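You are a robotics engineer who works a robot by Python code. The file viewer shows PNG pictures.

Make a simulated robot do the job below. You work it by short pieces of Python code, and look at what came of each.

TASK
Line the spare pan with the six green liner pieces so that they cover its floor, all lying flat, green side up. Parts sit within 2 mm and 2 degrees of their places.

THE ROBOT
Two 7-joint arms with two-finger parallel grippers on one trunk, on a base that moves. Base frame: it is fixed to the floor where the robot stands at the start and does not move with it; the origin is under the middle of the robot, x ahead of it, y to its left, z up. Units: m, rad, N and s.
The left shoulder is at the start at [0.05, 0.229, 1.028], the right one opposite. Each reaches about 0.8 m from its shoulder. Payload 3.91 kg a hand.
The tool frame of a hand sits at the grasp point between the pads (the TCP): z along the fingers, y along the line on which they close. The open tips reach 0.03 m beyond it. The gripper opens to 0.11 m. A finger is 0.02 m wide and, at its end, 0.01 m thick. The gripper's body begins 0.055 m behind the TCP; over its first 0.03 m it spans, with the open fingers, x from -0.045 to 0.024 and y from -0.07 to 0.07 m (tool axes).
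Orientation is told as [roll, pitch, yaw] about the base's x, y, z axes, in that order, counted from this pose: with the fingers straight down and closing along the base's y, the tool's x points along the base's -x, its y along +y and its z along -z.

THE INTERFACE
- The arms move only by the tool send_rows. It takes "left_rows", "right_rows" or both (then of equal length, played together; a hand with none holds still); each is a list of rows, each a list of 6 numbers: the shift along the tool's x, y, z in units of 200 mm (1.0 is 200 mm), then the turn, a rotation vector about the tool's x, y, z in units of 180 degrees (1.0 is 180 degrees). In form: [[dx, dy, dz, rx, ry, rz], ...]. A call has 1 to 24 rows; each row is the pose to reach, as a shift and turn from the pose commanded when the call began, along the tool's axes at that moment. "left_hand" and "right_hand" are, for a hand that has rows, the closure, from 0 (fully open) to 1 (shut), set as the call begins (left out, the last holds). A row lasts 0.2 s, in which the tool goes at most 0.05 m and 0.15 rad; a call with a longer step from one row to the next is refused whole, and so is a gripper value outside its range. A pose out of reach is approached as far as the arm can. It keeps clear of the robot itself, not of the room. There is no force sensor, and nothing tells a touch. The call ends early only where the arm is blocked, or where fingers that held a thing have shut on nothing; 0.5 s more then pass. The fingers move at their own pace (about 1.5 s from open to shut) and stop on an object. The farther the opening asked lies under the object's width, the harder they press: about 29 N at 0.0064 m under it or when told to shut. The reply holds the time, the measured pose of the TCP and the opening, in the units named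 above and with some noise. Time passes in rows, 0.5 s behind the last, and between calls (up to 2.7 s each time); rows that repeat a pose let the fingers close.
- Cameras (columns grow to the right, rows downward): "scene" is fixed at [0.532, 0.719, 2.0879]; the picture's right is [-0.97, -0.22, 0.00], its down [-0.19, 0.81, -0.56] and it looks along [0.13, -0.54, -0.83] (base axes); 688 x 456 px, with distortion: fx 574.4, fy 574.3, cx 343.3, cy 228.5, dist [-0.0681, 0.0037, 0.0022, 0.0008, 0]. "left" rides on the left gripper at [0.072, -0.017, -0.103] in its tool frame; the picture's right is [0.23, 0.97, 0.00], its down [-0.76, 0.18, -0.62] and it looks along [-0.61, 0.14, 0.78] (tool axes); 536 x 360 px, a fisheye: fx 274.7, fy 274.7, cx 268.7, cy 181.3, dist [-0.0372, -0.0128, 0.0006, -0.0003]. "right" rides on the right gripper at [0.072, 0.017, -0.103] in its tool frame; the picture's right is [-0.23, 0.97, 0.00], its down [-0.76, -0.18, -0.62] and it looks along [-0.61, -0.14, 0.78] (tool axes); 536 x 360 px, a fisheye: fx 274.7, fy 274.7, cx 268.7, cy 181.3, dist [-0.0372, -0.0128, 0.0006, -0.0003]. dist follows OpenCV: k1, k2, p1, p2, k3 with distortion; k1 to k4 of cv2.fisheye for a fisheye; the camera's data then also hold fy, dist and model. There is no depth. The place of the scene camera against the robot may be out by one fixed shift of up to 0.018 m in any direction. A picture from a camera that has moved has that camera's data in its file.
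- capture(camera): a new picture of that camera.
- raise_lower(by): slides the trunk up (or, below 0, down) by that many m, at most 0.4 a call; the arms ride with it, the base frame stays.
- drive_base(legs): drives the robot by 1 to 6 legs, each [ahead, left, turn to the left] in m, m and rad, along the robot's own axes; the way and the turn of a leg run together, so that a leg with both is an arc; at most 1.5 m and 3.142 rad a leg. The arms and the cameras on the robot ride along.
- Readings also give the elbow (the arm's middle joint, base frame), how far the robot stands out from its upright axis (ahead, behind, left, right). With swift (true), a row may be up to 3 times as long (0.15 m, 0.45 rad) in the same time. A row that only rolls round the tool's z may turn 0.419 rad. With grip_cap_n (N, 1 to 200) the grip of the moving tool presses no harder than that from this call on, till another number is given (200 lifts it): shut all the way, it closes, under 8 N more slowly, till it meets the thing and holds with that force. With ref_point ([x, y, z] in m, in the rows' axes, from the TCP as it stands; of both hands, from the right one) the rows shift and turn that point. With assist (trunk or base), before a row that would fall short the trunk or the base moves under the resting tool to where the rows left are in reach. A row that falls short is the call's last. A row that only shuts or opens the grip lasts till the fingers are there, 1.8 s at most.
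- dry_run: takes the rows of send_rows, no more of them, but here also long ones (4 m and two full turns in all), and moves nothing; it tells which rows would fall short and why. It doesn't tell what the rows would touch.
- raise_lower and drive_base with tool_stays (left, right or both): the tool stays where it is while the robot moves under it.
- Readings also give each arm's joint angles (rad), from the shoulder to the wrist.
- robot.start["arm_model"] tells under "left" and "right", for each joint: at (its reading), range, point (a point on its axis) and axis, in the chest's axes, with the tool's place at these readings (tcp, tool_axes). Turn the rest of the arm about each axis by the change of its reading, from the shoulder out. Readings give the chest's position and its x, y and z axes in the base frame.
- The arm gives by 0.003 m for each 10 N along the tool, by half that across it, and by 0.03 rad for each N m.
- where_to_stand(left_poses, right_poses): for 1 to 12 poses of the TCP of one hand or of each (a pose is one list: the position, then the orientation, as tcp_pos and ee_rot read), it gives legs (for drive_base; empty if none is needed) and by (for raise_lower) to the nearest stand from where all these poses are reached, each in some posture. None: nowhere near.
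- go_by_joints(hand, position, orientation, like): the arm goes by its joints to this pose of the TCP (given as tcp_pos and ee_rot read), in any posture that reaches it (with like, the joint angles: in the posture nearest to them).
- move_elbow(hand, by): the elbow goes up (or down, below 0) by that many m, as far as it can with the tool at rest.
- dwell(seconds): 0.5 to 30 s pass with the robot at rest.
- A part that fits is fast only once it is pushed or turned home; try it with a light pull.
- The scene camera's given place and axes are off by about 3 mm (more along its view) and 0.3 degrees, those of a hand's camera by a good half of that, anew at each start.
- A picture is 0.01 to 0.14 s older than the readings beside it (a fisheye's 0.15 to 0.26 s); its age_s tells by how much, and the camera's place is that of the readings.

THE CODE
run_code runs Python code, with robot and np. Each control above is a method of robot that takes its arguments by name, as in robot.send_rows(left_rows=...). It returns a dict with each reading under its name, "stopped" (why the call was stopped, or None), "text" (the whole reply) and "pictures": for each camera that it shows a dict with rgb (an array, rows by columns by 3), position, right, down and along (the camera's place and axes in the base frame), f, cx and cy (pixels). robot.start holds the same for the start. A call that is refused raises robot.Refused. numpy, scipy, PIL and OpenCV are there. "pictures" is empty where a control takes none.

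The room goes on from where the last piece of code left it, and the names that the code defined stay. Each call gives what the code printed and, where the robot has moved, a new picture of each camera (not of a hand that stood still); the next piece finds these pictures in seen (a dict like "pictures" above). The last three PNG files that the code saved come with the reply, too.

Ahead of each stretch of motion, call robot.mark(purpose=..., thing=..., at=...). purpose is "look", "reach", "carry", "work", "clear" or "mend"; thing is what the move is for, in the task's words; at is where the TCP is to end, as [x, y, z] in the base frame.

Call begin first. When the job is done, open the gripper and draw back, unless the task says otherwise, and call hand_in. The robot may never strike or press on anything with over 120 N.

Request:
begin()

```text
The code runs in /workdir/runs/start0.
time: 0.0
left_tcp_pos: [0.4868, 0.1337, 1.1147]
left_ee_rot: [0.0, 0.001, 0.0]
left_gripper_width: 0.11
left_joint angles: [2.072, 0.405, -1.459, 1.203, -1.223, 2.011, -2.238]
left_elbow: [0.3077, 0.3322, 1.172]
right_tcp_pos: [0.3175, -0.1544, 1.1206]
right_ee_rot: [0.002, -0.001, 0.001]
right_gripper_width: 0.11
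right_joint angles: [2.154, 0.696, -1.285, 1.866, -0.887, 2.011, -1.745]
right_elbow: [0.2552, -0.4121, 1.1705]
trunk travel left (down, up): [-0.248, 0.255]
robot x, y, heading: [-0.0011, -0.0001, 0.003]
stands out: [0.535, 0.295, 0.399, 0.479]
chest position: [0.0006, 0.0002, 1.0286]
chest axes: [[1.0, 0.0, 0.0], [0.0, 1.0, 0.0], [0.0, 0.0, 1.0]]
at 0 s; pictures: scene, right, left
```

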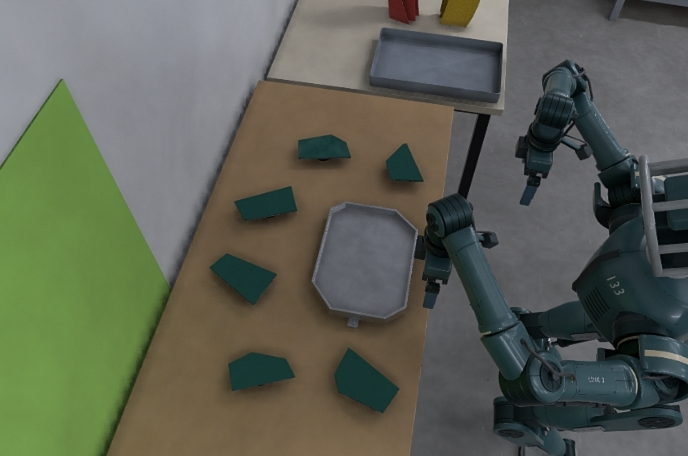

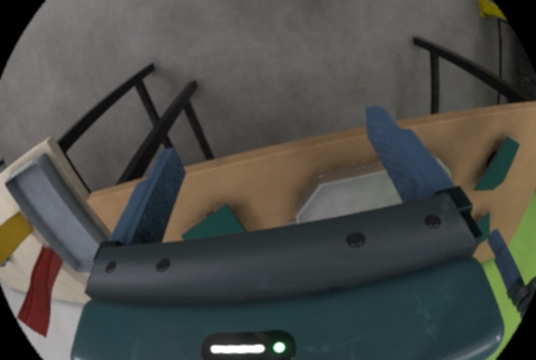

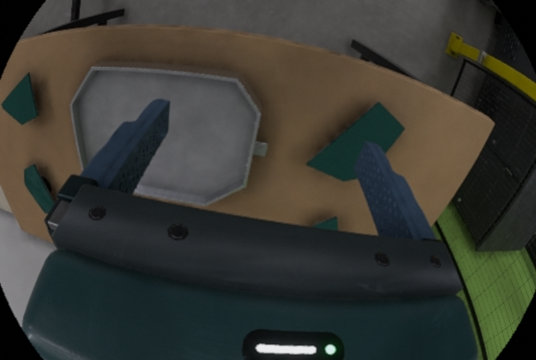

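```python
import cv2, os
from PIL import Image
s=robot.start
print(s.keys())
for k,v in s['pictures'].items():
    print(k,{a:(b if a!='rgb' else b.shape) for a,b in v.items()})
print(s['arm_model'])
def crop(pic,x0,y0,x1,y1,sc,name):
    im=pic['rgb'] if isinstance(pic,dict) else pic
    c=cv2.resize(im[y0:y1,x0:x1],None,fx=sc,fy=sc,interpolation=cv2.INTER_CUBIC)
    Image.fromarray(c).save(name)
crop(s['pictures']['scene'],190,110,450,430,4,'a.png')
crop(s['pictures']['left'],0,0,536,300,2,'b.png')
crop(s['pictures']['right'],0,100,536,300,2,'c.png')
print(os.getcwd())
```

```text
dict_keys(['stopped', 'text', 'time', 'left_tcp_pos', 'left_ee_rot', 'left_gripper_width', 'left_joint angles', 'left_elbow', 'right_tcp_pos', 'right_ee_rot', 'right_gripper_width', 'right_joint angles', 'right_elbow', 'trunk travel left (down, up)', 'robot x, y, heading', 'stands out', 'chest position', 'chest axes', 'pictures', 'arm_model'])
scene {'position': array([0.532 , 0.719 , 2.0879]), 'right': array([-0.9744, -0.2248,  0.    ]), 'down': array([-0.1867,  0.8095, -0.5566]), 'along': array([ 0.1251, -0.5424, -0.8308]), 'f': 574.4, 'cx': 343.3, 'cy': 228.5, 'fy': 574.3, 'dist': array([-0.0681,  0.0037,  0.0022,  0.0008,  0.    ]), 'model': 'radial', 'age_s': 0.015, 'rgb': (456, 688, 3)}
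right {'position': array([ 0.2444, -0.1355,  1.2231]), 'right': array([2.293e-01, 9.734e-01, 4.000e-04]), 'down': array([ 0.7616, -0.1797,  0.6227]), 'along': array([ 0.6063, -0.1426, -0.7825]), 'f': 274.7, 'cx': 268.7, 'cy': 181.3, 'fy': 274.7, 'dist': array([-0.0372, -0.0128,  0.0006, -0.0003]), 'model': 'fisheye', 'age_s': 0.205, 'rgb': (360, 536, 3)}
left {'position': array([0.4151, 0.1182, 1.2173]), 'right': array([-2.291e-01,  9.734e-01,  4.000e-04]), 'down': array([0.7611, 0.1789, 0.6235]), 'along': array([ 0.6068,  0.1432, -0.7819]), 'f': 274.7, 'cx': 268.7, 'cy': 181.3, 'fy': 274.7, 'dist': array([-0.0372, -0.0128,  0.0006, -0.0003]), 'model': 'fisheye', 'age_s': 0.176, 'rgb': (360, 536, 3)}
{'left': {'at': [2.07171, 0.40474, -1.45892, 1.20288, -1.22278, 2.00992, -2.23821], 'range': [[-1.15192, 2.96706], [-0.40143, 2.56563], [-2.56563, 2.56563], [0.03491, 2.51327], [-2.86234, 2.86234], [-2.00713, 2.00713], [-3.00197, 3.00197]], 'point': [[0.05, 0.1646, 0.0], [0.05, 0.229, 0.0], [0.125, 0.2656, 0.041], [0.3057, 0.3328, 0.1425], [0.3725, 0.2785, 0.1896], [0.4868, 0.1336, 0.2764], [0.4868, 0.1336, 0.2214]], 'axis': [[0.0, -1.0, 0.0], [-0.4802, 0.0, 0.8772], [-0.8063, -0.3938, -0.4414], [0.5157, -0.1026, -0.8506], [-0.5604, 0.7106, -0.4255], [0.7851, 0.6193, 0.0003], [-0.0005, 0.0001, 1.0]], 'slides': [False, False, False, False, False, False, False], 'tcp': [0.4869, 0.1335, 0.0864], 'tool_axes': [[-1.0, -0.0005, -0.0005], [-0.0005, 1.0, -0.0001], [0.0005, -0.0001, -1.0]]}, 'right': {'at': [2.15286, 0.69674, -1.28491, 1.86611, -0.88715, 2.00992, -1.74481], 'range': [[-1.15192, 2.96706], [-0.40143, 2.56563], [-2.56563, 2.56563], [0.03491, 2.51327], [-2.86234, 2.86234], [-2.00713, 2.00713], [-3.00197, 3.00197]], 'point': [[0.05, -0.1646, 0.0], [0.05, -0.229, 0.0], [0.1096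, -0.2887, 0.0392], [0.2558, -0.4132, 0.1422], [0.2852, -0.3357, 0.1945], [0.3173, -0.154, 0.2816], [0.3173, -0.1539, 0.2266]], 'axis': [[0.0, -1.0, 0.0], [0.5498, 0.0, -0.8353], [0.6406, -0.6417, 0.4216], [-0.6786, -0.2163, 0.7019], [0.1572, 0.8907, 0.4265], [-0.9849, 0.1733, 0.0011], [-0.0008, 0.0016, -1.0]], 'slides': [False, False, False, False, False, False, False], 'tcp': [0.3171, -0.1537, 0.0916], 'tool_axes': [[-1.0, 0.0002, 0.0008], [0.0002, 1.0, 0.0016], [-0.0008, 0.0016, -1.0]]}}
/workdir/runs/start0
at 0 s; pictures: a.png, b.png, c.png
```

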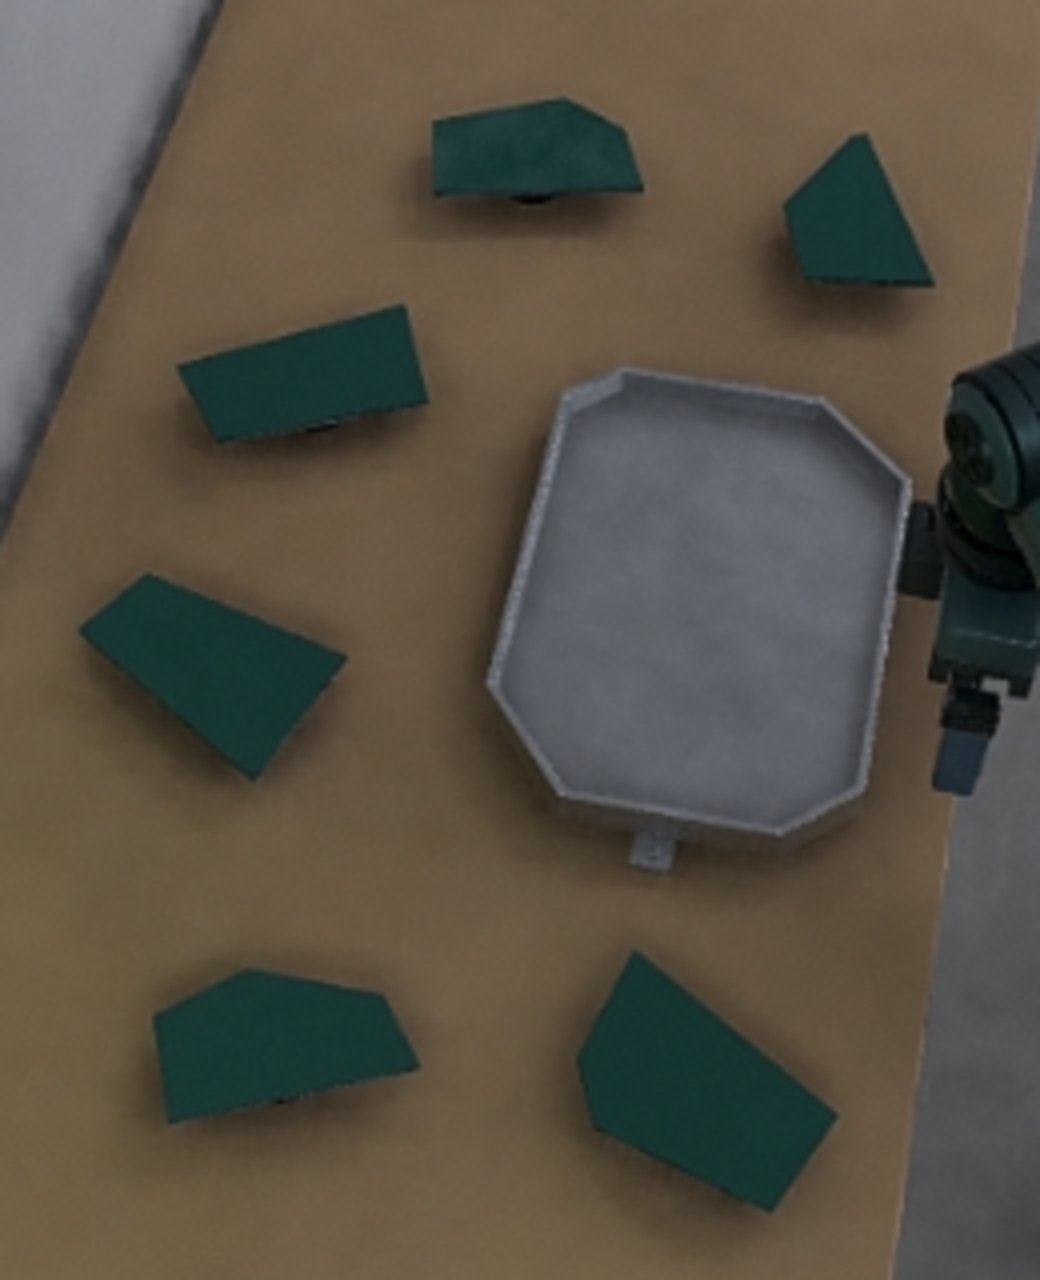

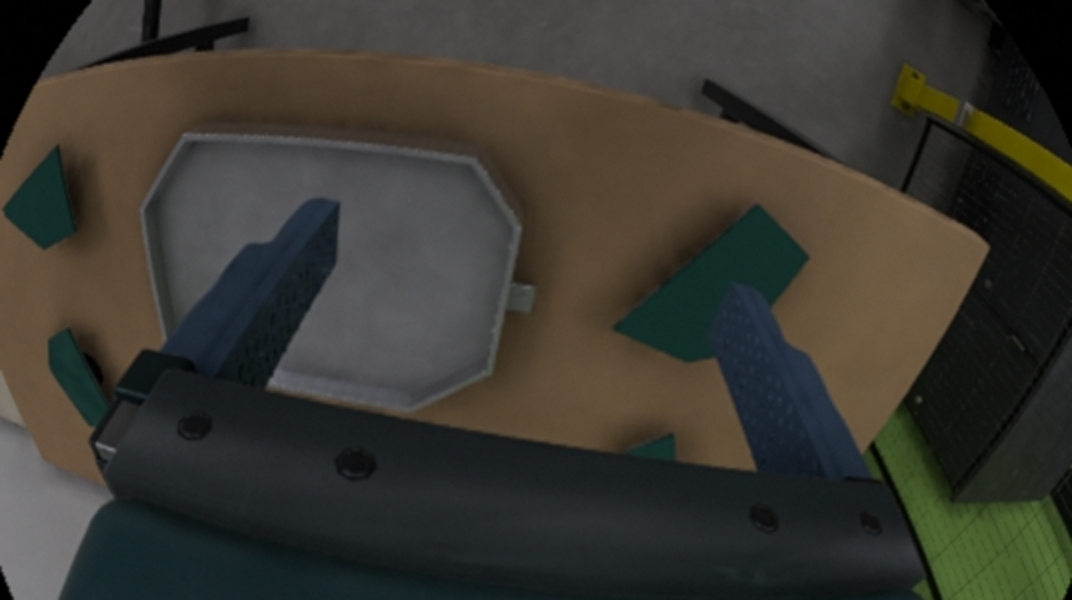

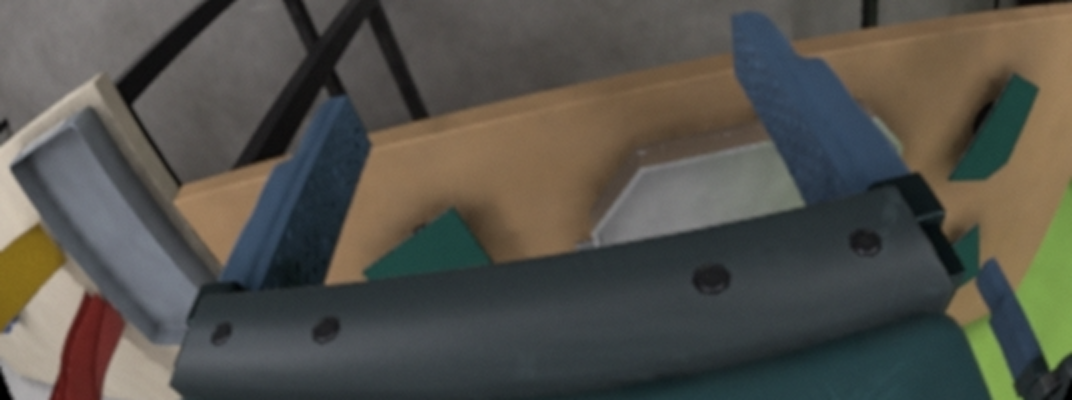

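```python
import time
def avg(cam,n=12):
    ims=[];P=[]
    for i in range(n):
        r=robot.capture(camera=cam); p=r['pictures'][cam]; ims.append(p['rgb'].astype(np.float32)); P.append(p)
    q=dict(P[-1]); q['rgbf']=np.mean(ims,0); q['rgb']=np.clip(q['rgbf']+.5,0,255).astype(np.uint8)
    for k in ['position','right','down','along']:
        q[k]=np.mean([p[k] for p in P],0)
    q['sdpos']=np.std([p['position'] for p in P],0)
    q['noise']=np.std(ims,0).mean()
    q['reading']={k:v for k,v in r.items() if k!='pictures'}
    return q
t=time.time()
S0=avg('scene',16);L0=avg('left',16);R0=avg('right',16)
print(time.time()-t, S0['noise'],L0['noise'],L0['sdpos'],L0['position'],R0['position'])
print(R0['reading']['text'])
def gam(im,g=0.6): return (255*(np.clip(im,0,255)/255.)**g).astype(np.uint8)
crop(gam(S0['rgbf']),220,120,440,240,6,'a.png')
crop(gam(S0['rgbf']),200,240,420,430,6,'b.png')
crop(gam(R0['rgbf']),440,110,536,260,8,'c.png')
```

```text
22.098244667053223 0.7672136 2.8558924 [1.66533454e-16 2.77555756e-17 2.22044605e-16] [0.4151 0.1182 1.2173] [ 0.2444 -0.1355  1.2231]
taken
at 0 s; pictures: a.png, b.png, c.png
```

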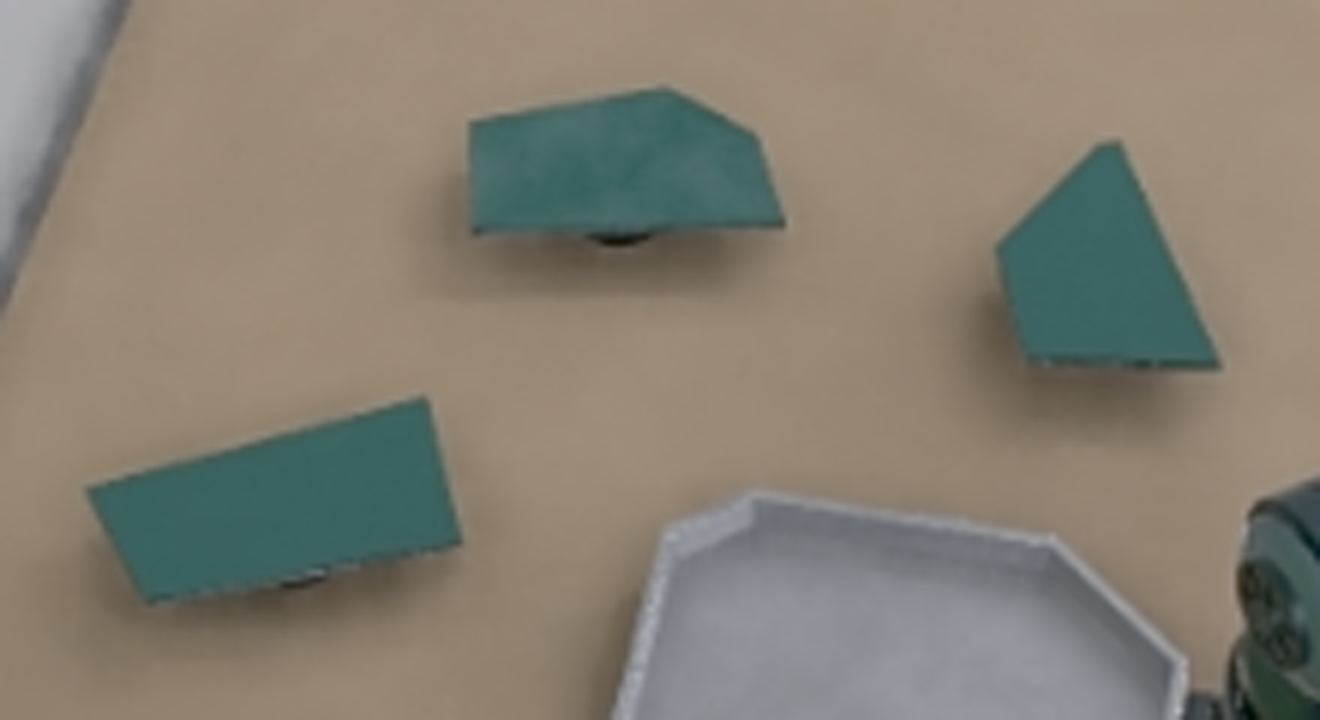

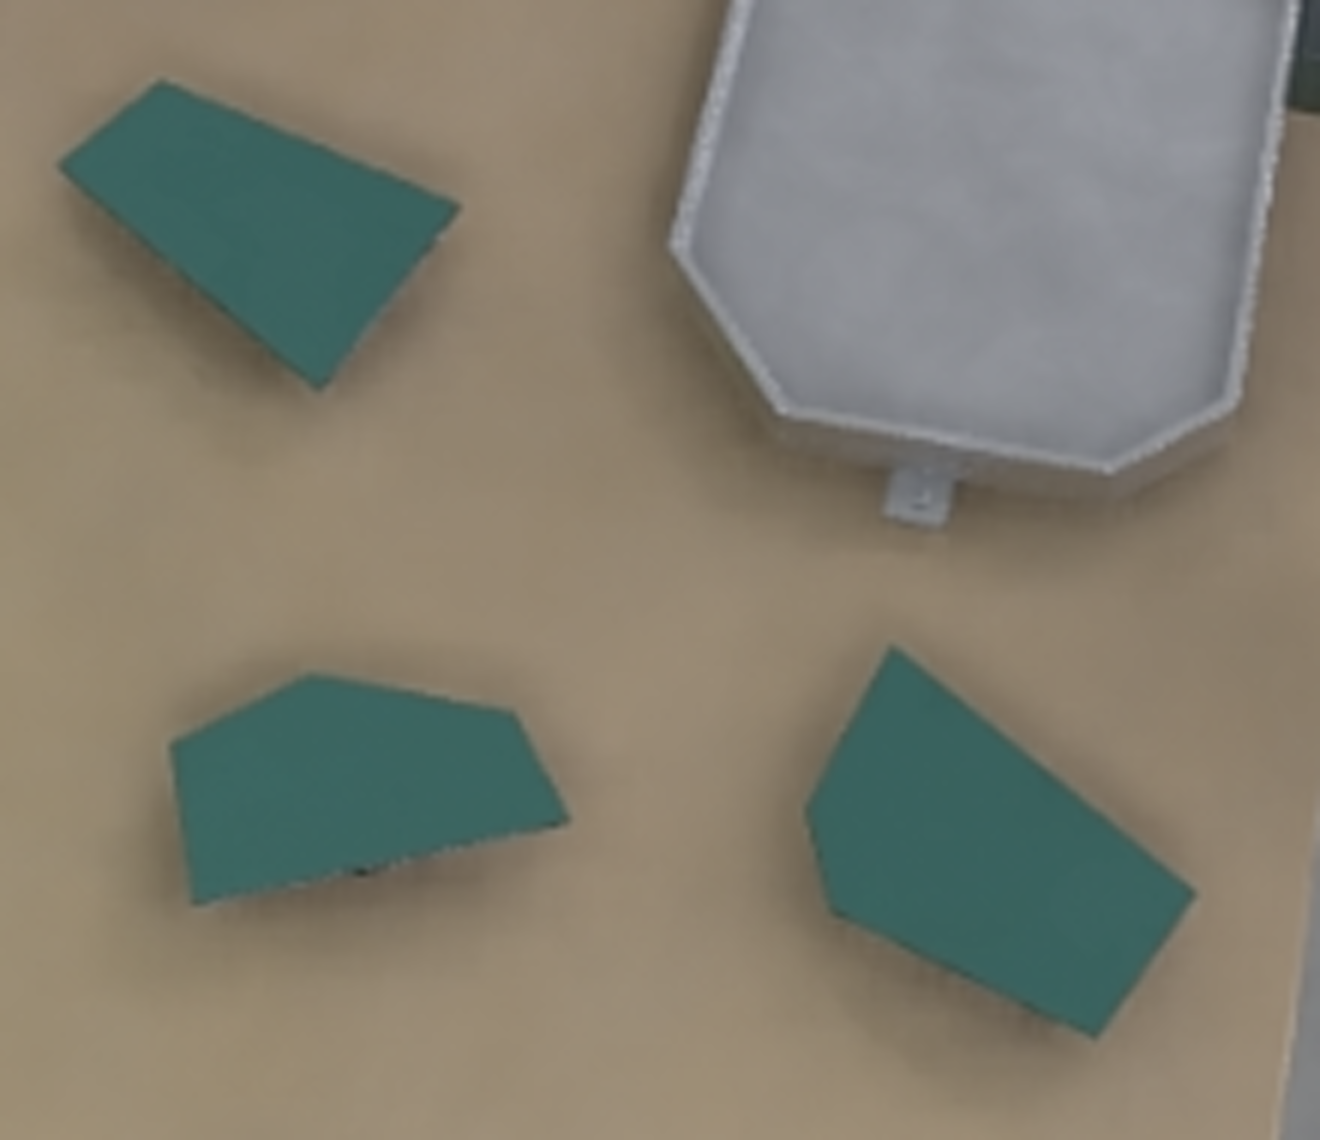

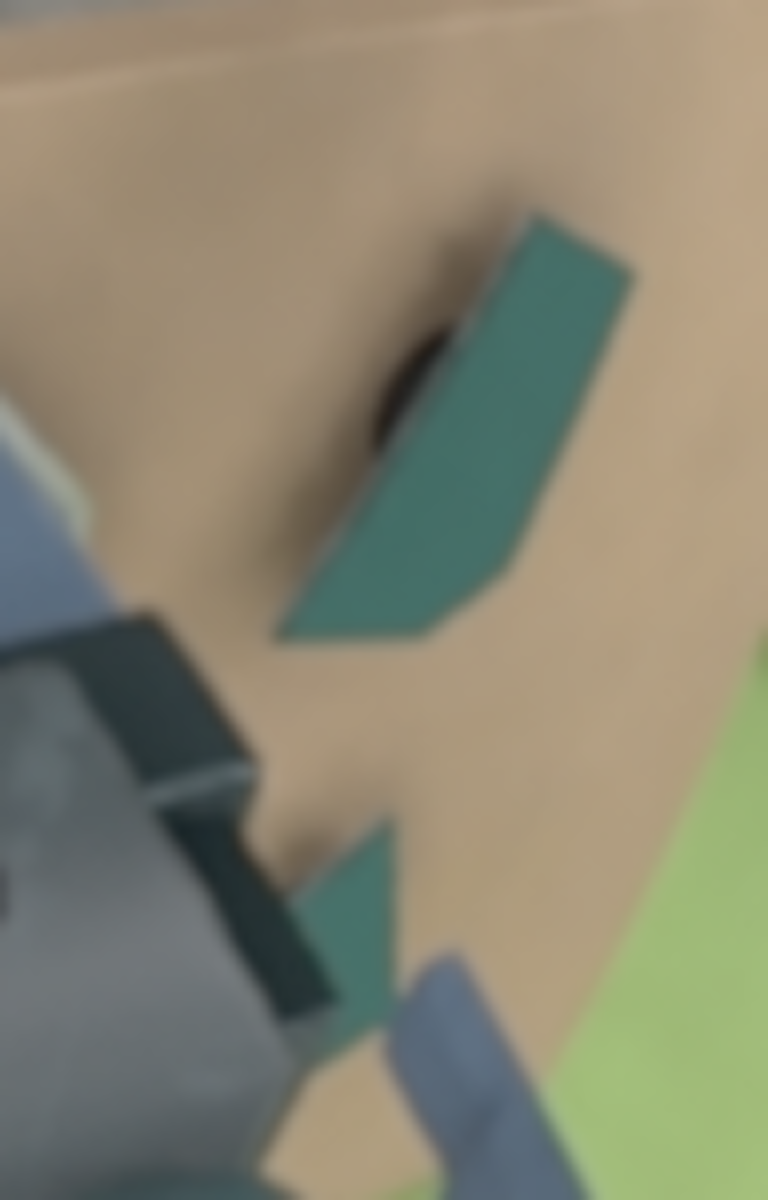

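```python
from scipy.spatial.transform import Rotation as Rot
from scipy.optimize import least_squares
from scipy import ndimage as ndi
np.set_printoptions(precision=4,suppress=True,linewidth=160)
def camR(p):
    M=np.stack([p['right'],p['down'],p['along']],1)
    u,_,vt=np.linalg.svd(M); return u@vt
def proj(p,X):
    X=np.atleast_2d(X); c=(X-p['position'])@camR(p); d=p['dist']
    if p['model']=='fisheye':
        r=np.hypot(c[:,0],c[:,1]); th=np.arctan2(r,c[:,2])
        td=th*(1+d[0]*th**2+d[1]*th**4+d[2]*th**6+d[3]*th**8)
        x=c[:,0]/np.maximum(r,1e-12)*td; y=c[:,1]/np.maximum(r,1e-12)*td
    else:
        a=c[:,0]/c[:,2]; b=c[:,1]/c[:,2]; r2=a*a+b*b; k=1+d[0]*r2+d[1]*r2**2+d[4]*r2**3
        x=a*k+2*d[2]*a*b+d[3]*(r2+2*a*a); y=b*k+d[2]*(r2+2*b*b)+2*d[3]*a*b
    return np.stack([p['f']*x+p['cx'],p['fy']*y+p['cy']],1)
def ray(p,uv):
    uv=np.atleast_2d(np.array(uv,float)); x=(uv[:,0]-p['cx'])/p['f']; y=(uv[:,1]-p['cy'])/p['fy']; d=p['dist']
    if p['model']=='fisheye':
        td=np.hypot(x,y); th=td.copy()
        for i in range(30): th=td/(1+d[0]*th**2+d[1]*th**4+d[2]*th**6+d[3]*th**8)
        v=np.stack([np.sin(th)*x/np.maximum(td,1e-12),np.sin(th)*y/np.maximum(td,1e-12),np.cos(th)],1)
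    else:
        a=x.copy();b=y.copy()
        for i in range(20):
            r2=a*a+b*b;k=1+d[0]*r2+d[1]*r2**2+d[4]*r2**3
            a,b=(x-2*d[2]*a*b-d[3]*(r2+2*a*a))/k,(y-d[2]*(r2+2*b*b)-2*d[3]*a*b)/k
        v=np.stack([a,b,np.ones_like(a)],1); v/=np.linalg.norm(v,axis=1)[:,None]
    return v@camR(p).T
def onz(p,uv,z):
    v=ray(p,uv); t=(z-p['position'][2])/v[:,2]; return p['position']+v*t[:,None]
def tri(obs):
    A=np.zeros((3,3));b=np.zeros(3)
    for p,uv in obs:
        v=ray(p,uv)[0]; M=np.eye(3)-np.outer(v,v); A+=M; b+=M@p['position']
    X=np.linalg.solve(A,b)
    return X,[np.round(proj(p,X)[0]-uv,1).tolist() for p,uv in obs]
def un(x0,y0,sc,pts): return (np.array(pts,float)+.5)/sc-.5+[x0,y0]
# scene corners
PS={'A':un(220,120,6,[(470,122),(667,86),(757,134),(786,226),(472,232)]),
'B':un(220,120,6,[(1100,144),(1120,139),(1222,367),(1029,359),(994,247)]),
'C':un(220,120,6,[(85,488),(426,396),(463,541),(149,602)]),
'D':un(200,240,6,[(160,79),(463,205),(319,389),(56,163)]),
'E':un(200,240,6,[(169,744),(310,672),(514,711),(571,821),(194,904)]),
'F':un(200,240,6,[(892,644),(1198,893),(1098,1038),(833,911),(804,810)])}
rimS=un(190,110,4,[(563,392),(624,367),(823,397),(912,481),(866,791),(781,835),(560,797),(487,684)])
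FL=un(0,0,2,[(614,327),(758,205),(809,257),(688,362)])
FR=un(440,110,8,[(272,640),(535,210),(637,272),(511,572),(425,636)])
print(tri([(S0,PS['F'][0]),(L0,FL[0]),(R0,FR[0])]),tri([(L0,FL[0]),(R0,FR[0])]))
print(tri([(S0,PS['F'][1]),(L0,FL[1]),(R0,FR[1])]),tri([(L0,FL[1]),(R0,FR[1])]))
print(tri([(S0,PS['F'][2]),(L0,FL[2]),(R0,FR[2])]),tri([(L0,FL[2]),(R0,FR[2])]))
print(tri([(S0,PS['F'][4]),(L0,FL[3]),(R0,FR[4])]),tri([(L0,FL[3]),(R0,FR[4])]))
rimL={2:(141,212),3:(184,133),4:(477,157),5:(521,226),6:(492,374),7:(412,409)}
for i,u in rimL.items(): print(i,tri([(S0,rimS[i]),(L0,un(0,0,2,u))]))
crop(gam(L0['rgbf']),0,50,280,230,5,'a.png')
crop(gam(L0['rgbf']),290,90,420,240,8,'b.png')
crop(gam(R0['rgbf']),170,140,460,250,5,'c.png')
```

```text
(array([0.6361, 0.2307, 0.8713]), [[-1.2, -1.6], [-0.1, 0.3], [0.9, -2.1]]) (array([0.6374, 0.229 , 0.8726]), [[-1.2, 1.2], [0.5, -1.1]])
(array([0.5085, 0.3   , 0.8713]), [[-1.7, -1.3], [-0.4, -0.1], [0.9, -1.9]]) (array([0.5102, 0.2985, 0.8723]), [[-1.5, 0.9], [0.6, -0.9]])
(array([0.5339, 0.3594, 0.8727]), [[-1.8, -1.5], [-0.3, 0.1], [0.9, -2.0]]) (array([0.535 , 0.3564, 0.8751]), [[-1.5, 0.9], [0.7, -0.9]])
(array([0.6529, 0.3015, 0.8728]), [[-1.2, -1.5], [0.1, -0.1], [0.7, -1.5]]) (array([0.6545, 0.3003, 0.8735]), [[-0.8, 0.8], [0.3, -0.7]])
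2 (array([ 0.5955, -0.1587,  0.8853]), [[0.3, -0.9], [1.3, -0.0]])
3 (array([ 0.5297, -0.1133,  0.8777]), [[0.3, -1.2], [2.0, -0.3]])
4 (array([0.5243, 0.1053, 0.8698]), [[-0.7, -0.9], [1.5, -1.4]])
5 (array([0.5675, 0.1443, 0.8703]), [[-0.7, -0.9], [1.4, -1.2]])
6 (array([0.6975, 0.1498, 0.8743]), [[-0.6, -1.5], [1.9, -1.3]])
7 (array([0.7571, 0.087 , 0.8719]), [[-0.2, -0.9], [1.1, -0.6]])
at 0 s; pictures: a.png, b.png, c.png
```

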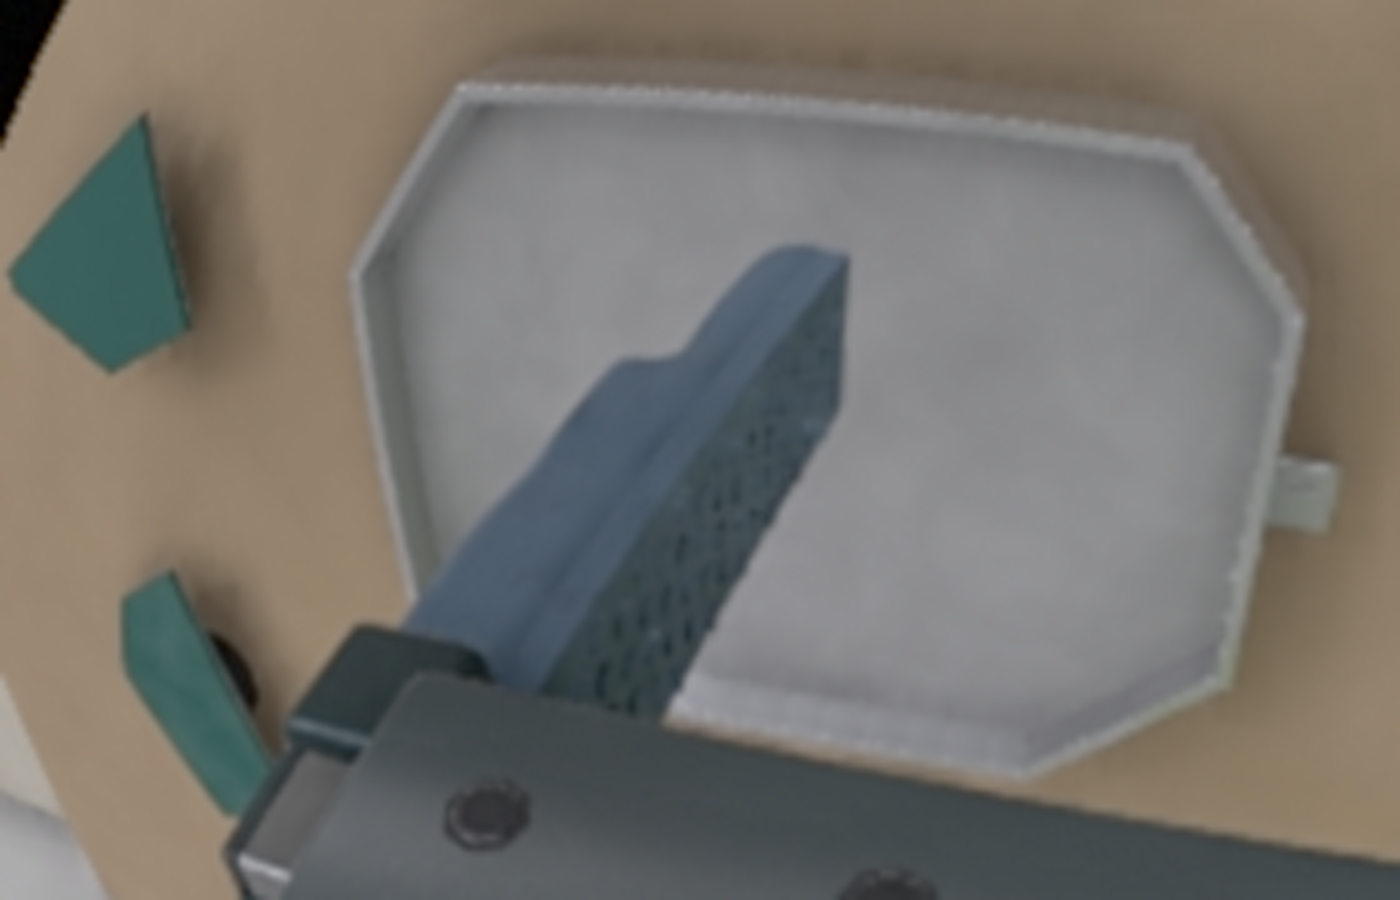

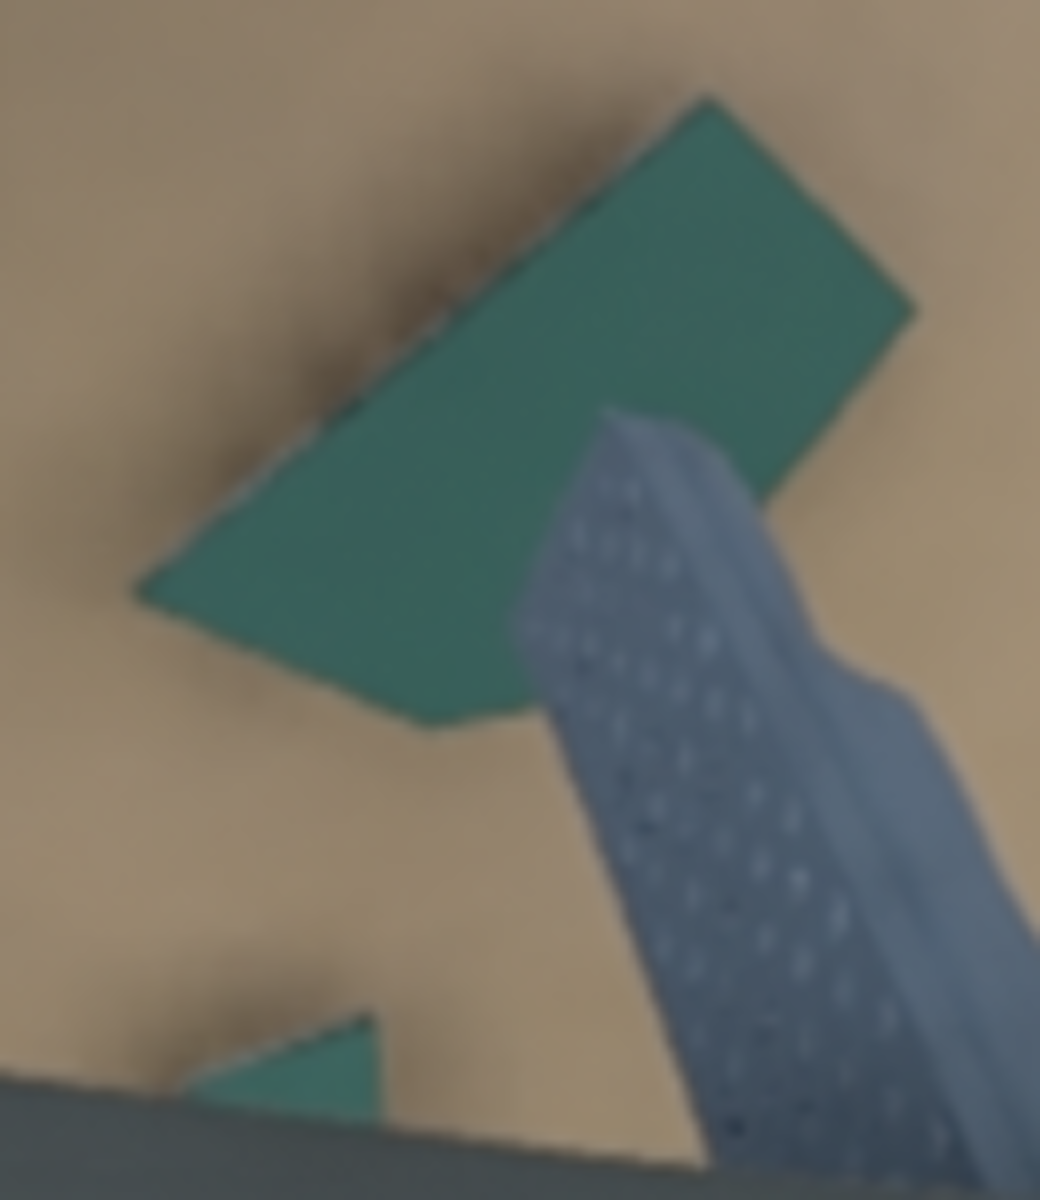

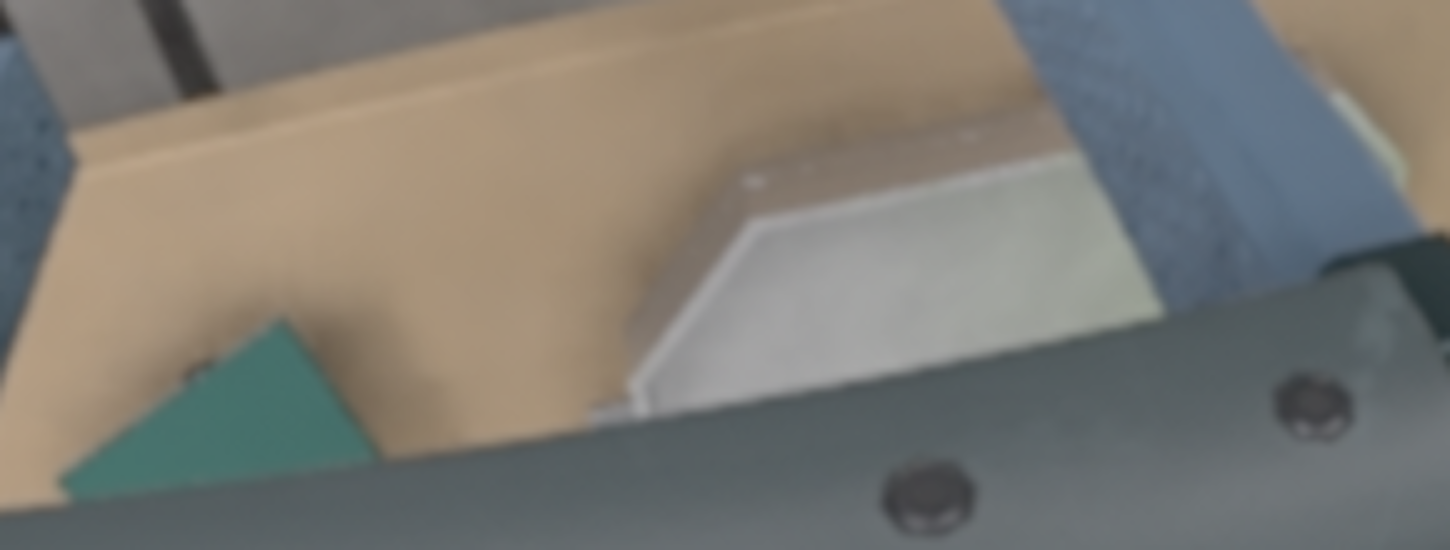

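```python
def area(P): return 0.5*np.sum(P[:,0]*np.roll(P[:,1],-1)-P[:,1]*np.roll(P[:,0],-1))
def desc(P):
    e=np.roll(P,-1,0)-P; L=np.linalg.norm(e,axis=1); a=np.degrees(np.arctan2(e[:,1],e[:,0]))
    ang=180-((a-np.roll(a,1)+180)%360-180)*np.sign(area(P))
    return 'len %s ang %s dir %s area %.0f'%(np.round(L*1e3,1),np.round(ang,1),np.round(a,1),area(P)*1e6)
PW={k:onz(S0,v,0.872)[:,:2] for k,v in PS.items()}
for k,v in PW.items(): print(k,np.round(v*1e3).tolist(),'\n  ',desc(v))
rimW=onz(S0,rimS,0.872)[:,:2]; print(np.round(rimW*1e3).tolist(),desc(rimW)); print(sum(area(v) for v in PW.values())*1e6)
def topview(p,z,x0,x1,y0,y1,res=0.0005,key='rgbf'):
    xs=np.arange(x1,x0,-res); ys=np.arange(y1,y0,-res)
    X,Y=np.meshgrid(xs,ys,indexing='ij')
    uv=proj(p,np.stack([X.ravel(),Y.ravel(),np.full(X.size,z)],1)).astype(np.float32)
    im=p[key] if key in p else p['rgb'].astype(np.float32)
    return cv2.remap(im.astype(np.float32),uv[:,0].reshape(X.shape),uv[:,1].reshape(X.shape),cv2.INTER_CUBIC)
tv=gam(topview(S0,0.872,0.42,1.08,-0.45,0.45,0.0007)).copy()
for k,v in list(PW.items())+[('r',rimW)]:
    for i,q in enumerate(v):
        cv2.putText(tv,k+str(i),(int((0.45-q[1])/.0007),int((1.08-q[0])/.0007)),0,0.5,(255,255,0),1)
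Image.fromarray(tv).save('a.png')
```

```text
A [[910.0, -342.0], [824.0, -386.0], [775.0, -365.0], [749.0, -312.0], [890.0, -276.0]] 
   len [ 96.1  53.   58.9 145.7  68.9] ang [100.5 130.4 138.8  78.3  92. ] dir [-153.1  157.3  116.1   14.4  -73.6] area -10819
B [[616.0, -396.0], [607.0, -401.0], [539.0, -275.0], [625.0, -260.0], [653.0, -321.0]] 
   len [ 10.2 142.8  87.   67.5  83. ] ang [147.9  86.8  71.9 104.1 129.3] dir [-148.7  118.2   10.1  -65.9 -116.6] area -8633
C [[1017.0, -95.0], [884.0, -178.0], [847.0, -105.0], [970.0, -44.0]] 
   len [156.3  82.5 137.6  70. ] ang [ 79.8  85.2  89.3 105.8] dir [-148.   117.2   26.5  -47.7] area -11064
D [[982.0, 61.0], [843.0, 90.0], [874.0, 182.0], [1011.0, 109.0]] 
   len [142.7  97.  154.8  55.4] ang [108.9  82.8  80.8  87.5] dir [ 168.3   71.1  -28.1 -120.6] area -11153
E [[884.0, 333.0], [841.0, 294.0], [763.0, 291.0], [731.0, 327.0], [855.0, 388.0]] 
   len [ 57.3  78.5  47.8 138.   62. ] ang [105.2 139.4 129.7  74.5  91.2] dir [-137.4 -178.   131.7   26.2  -62.6] area -8559
F [[633.0, 234.0], [504.0, 302.0], [530.0, 361.0], [631.0, 338.0], [650.0, 304.0]] 
   len [145.1  64.3 103.8  38.9  71.9] ang [ 75.7  95.  100.  132.  137.3] dir [ 152.    67.   -13.1  -61.1 -103.7] area -10831
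[[763.0, -131.0], [728.0, -160.0], [597.0, -165.0], [530.0, -113.0], [522.0, 108.0], [565.0, 147.0], [696.0, 152.0], [756.0, 89.0]] len [ 44.8 132.   84.7 221.7  58.  130.1  87.2 220.6] ang [128.2 142.4 139.6 129.9 129.9 140.4 131.7 137.8] dir [-140.  -177.6  142.    91.9   41.8    2.3  -46.1  -88.2] area -67898
-61059.272307163264
at 0 s; pictures: a.png
```

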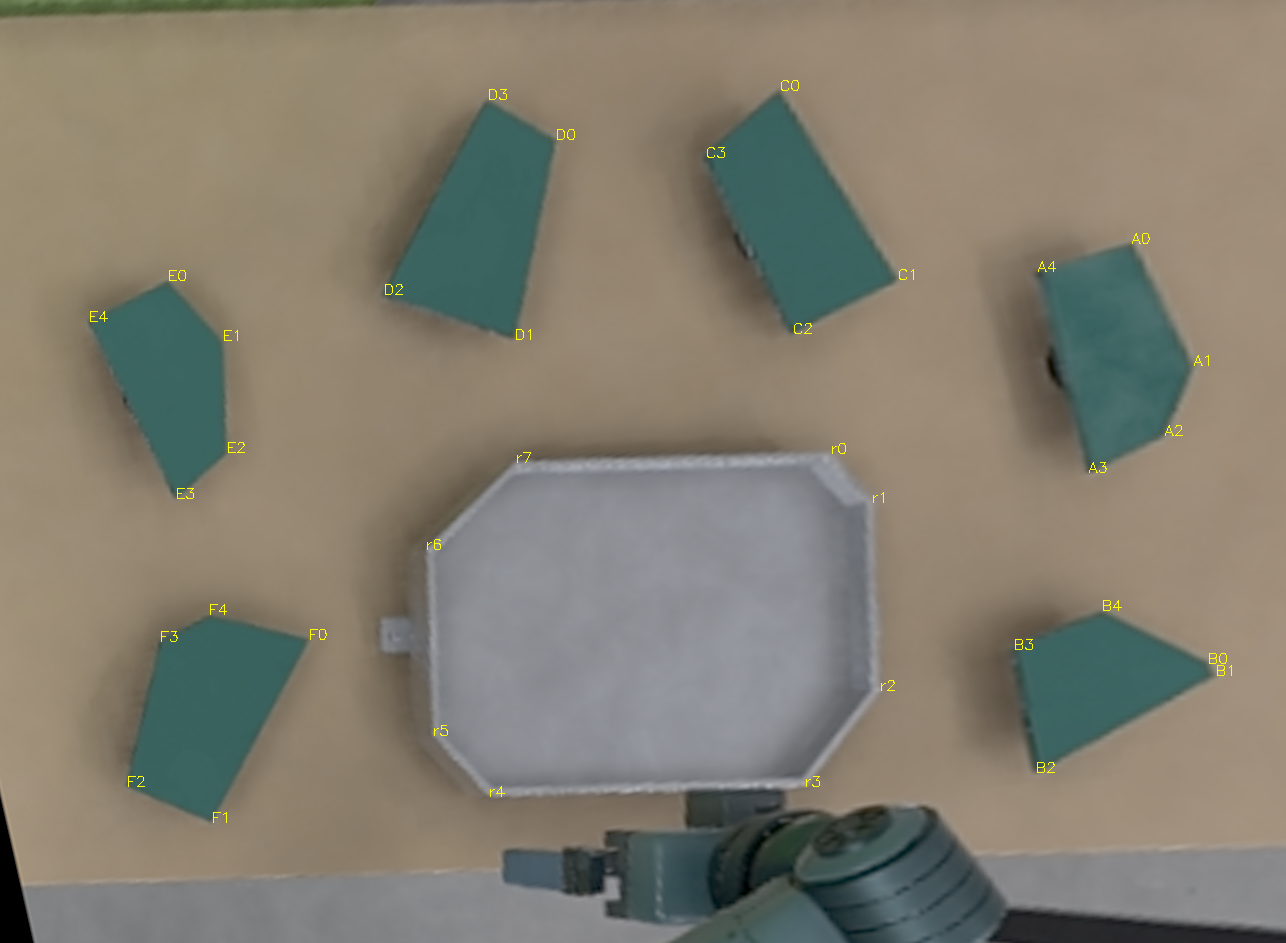

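```python
crop(gam(S0['rgbf']),400,150,688,456,4,'a.png')
crop(gam(R0['rgbf']),0,0,536,360,2,'b.png')
AM=s['arm_model']
for h in AM:
    P=np.array(AM[h]['point']); print(h,np.linalg.norm(P[3]-P[1]),np.linalg.norm(P[5]-P[3]),np.linalg.norm(P[5]-AM[h]['tcp']))
def cen(P):
    Q=np.roll(P,-1,0); c=P[:,0]*Q[:,1]-P[:,1]*Q[:,0]; return ((P+Q)*c[:,None]).sum(0)/(3*c.sum())
for k in PW: print(k,cen(PW[k]))
print(robot.where_to_stand(left_poses=[[0.92,0.113,0.90,0,0,-0.35]],right_poses=[[0.926,-0.107,0.9,0,0,0.5]]))
print(robot.where_to_stand(left_poses=[[0.82,0.33,0.90,0,0,0.45]],right_poses=[[0.83,-0.33,0.9,0,0,0.25]]))
print(robot.where_to_stand(left_poses=[[0.59,0.30,0.90,0,0,-0.45]]))
```

```text
left 0.31058522179910625 0.300677667943597 0.19000005263157163
right 0.3106511226440362 0.3006646803334239 0.19000034210495517
A [ 0.8335 -0.3304]
B [ 0.6023 -0.3179]
C [ 0.9279 -0.1074]
D [0.9212 0.1134]
E [0.8142 0.3314]
F [0.583  0.3044]
{'stopped': None, 'text': 'legs: None\nby: None', 'legs': None, 'by': None, 'pictures': {}}
{'stopped': None, 'text': 'legs: [[0.3, 0.0, 0.0]]\nby: 0.0', 'legs': [[0.3, 0.0, 0.0]], 'by': 0.0, 'pictures': {}}
{'stopped': None, 'text': 'legs: [[0.075, 0.0, 0.0]]\nby: 0.0', 'legs': [[0.075, 0.0, 0.0]], 'by': 0.0, 'pictures': {}}
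at 0 s; pictures: scene, a.png, b.png
```

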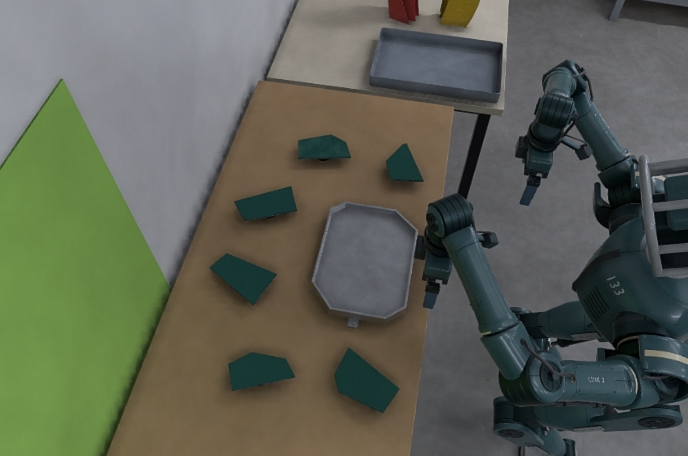

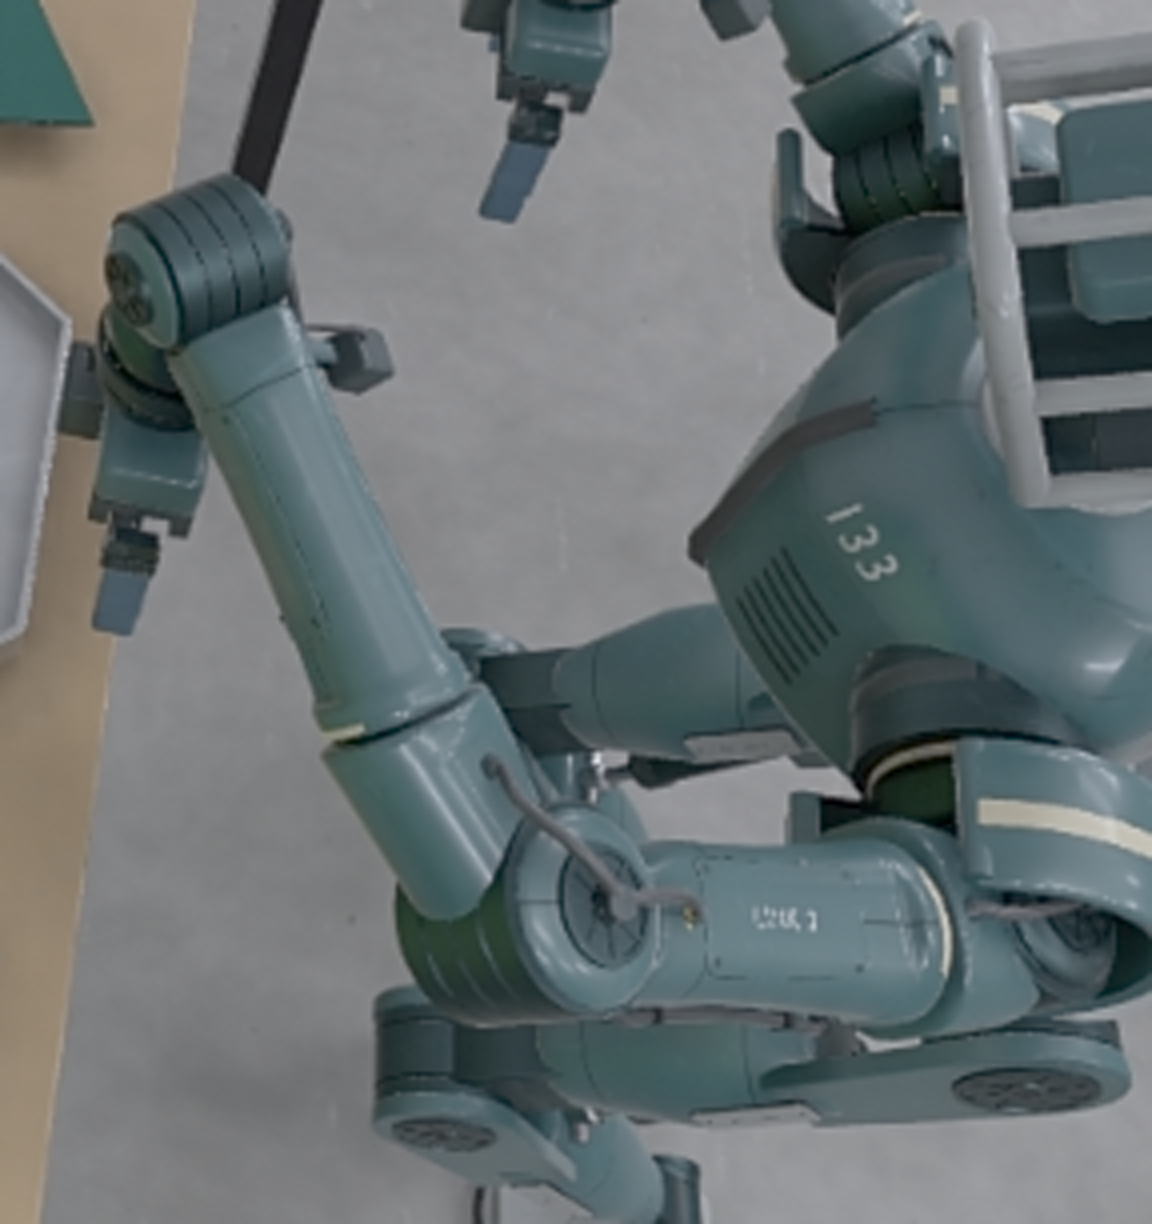

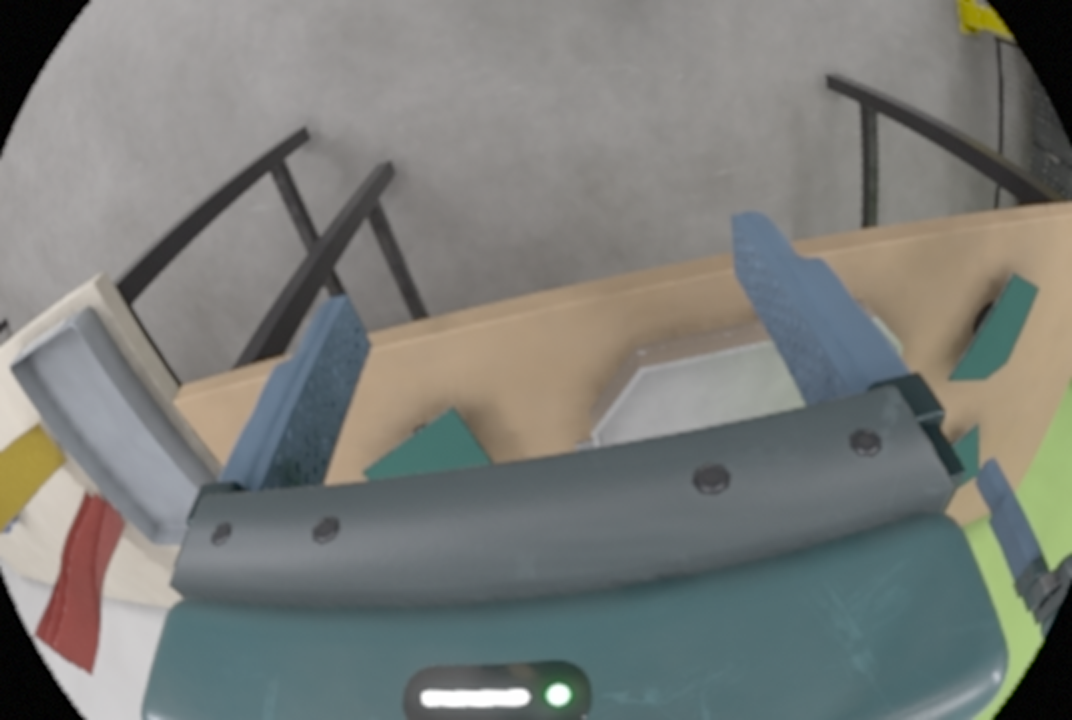

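```python
def wts(**k):
    r=robot.where_to_stand(**k); return r['legs'],r['by']
for x in [0.7,0.8,0.85,0.88,0.90,0.92,0.95,1.0]:
    print(x,wts(left_poses=[[x,0.113,0.90,0,0,-0.35]]),wts(left_poses=[[x,0.229,0.90,0,0,-0.35]]),wts(right_poses=[[x,-0.107,0.90,0,0,0.5]]))
for p in [-0.15,-0.3,-0.5]:
    print(p,wts(left_poses=[[0.92,0.113,0.90,0,p,-0.35]]),wts(right_poses=[[0.928,-0.107,0.90,0,p,0.5]]))
# chest front & table edge
u=un(400,150,4,[(690,550)]); v=ray(S0,u)[0]
for y in [0.1,0.05,0]:
    t=(y-S0['position'][1])/v[1]; print(S0['position']+t*v)
print(onz(S0,[(454,108),(410,455),(259,80),(108,455)],0.845))
```

```text
0.7 ([[0.225, 0.0, 0.0]], 0.0) ([[0.225, 0.0, 0.0]], 0.0) ([[0.225, 0.0, 0.0]], 0.0)
0.8 ([[0.3, 0.0, 0.0]], 0.0) ([[0.3, 0.0, 0.0]], 0.0) ([[0.3, 0.0, 0.0]], 0.0)
0.85 ([[0.3, 0.0, 0.0], [0.0, 0.0, -0.262]], 0.0) ([[0.3, 0.0, 0.0], [0.0, 0.0, -0.262]], 0.0) ([[0.3, 0.0, 0.0], [0.0, 0.0, 0.262]], 0.0)
0.88 ([[0.3, 0.0, 0.0], [0.0, 0.0, -0.262]], 0.0) ([[0.3, 0.0, 0.0], [0.0, 0.0, -0.262]], 0.0) ([[0.3, 0.0, 0.0], [0.0, 0.0, 0.262]], 0.0)
0.9 ([[0.3, -0.075, 0.0], [0.0, 0.0, -0.262]], 0.0) ([[0.3, 0.0, 0.0], [0.0, 0.0, -0.262]], 0.0) ([[0.3, 0.075, 0.0], [0.0, 0.0, 0.262]], 0.0)
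0.92 ([[0.225, 0.0, 0.0], [0.0, 0.0, -1.047]], 0.0) ([[0.225, 0.075, 0.0], [0.0, 0.0, -1.047]], 0.0) ([[0.225, 0.0, 0.0], [0.0, 0.0, 1.047]], 0.0)
0.95 ([[0.225, 0.0, 0.0], [0.0, 0.0, -1.047]], 0.0) ([[0.225, 0.15, 0.0], [0.0, 0.0, -1.047]], 0.0) ([[0.225, 0.0, 0.0], [0.0, 0.0, 1.047]], 0.0)
1.0 ([[0.3, 0.15, 0.0], [0.0, 0.0, -1.571]], -0.1) ([[0.3, 0.225, 0.0], [0.0, 0.0, -1.571]], -0.1) ([[0.3, -0.15, 0.0], [0.0, 0.0, 1.571]], -0.1)
-0.15 ([[0.3, -0.075, 0.0], [0.0, 0.0, -0.262]], 0.0) ([[0.3, 0.075, 0.0], [0.0, 0.0, 0.262]], 0.0)
-0.3 ([[0.3, 0.0, 0.0], [0.0, 0.0, -0.262]], 0.0) ([[0.3, 0.0, 0.0], [0.0, 0.0, 0.262]], 0.0)
-0.5 ([[0.3, -0.075, 0.0]], 0.0) ([[0.3, 0.0, 0.0], [0.0, 0.0, 0.262]], 0.0)
[0.2096 0.1    1.0878]
[0.1836 0.05   1.0071]
[0.1575 0.     0.9263]
[[ 0.4896 -0.6003  0.845 ]
 [ 0.4572  0.4277  0.845 ]
 [ 1.1084 -0.5865  0.845 ]
 [ 1.0719  0.5746  0.845 ]]
at 0 s; pictures: scene
```

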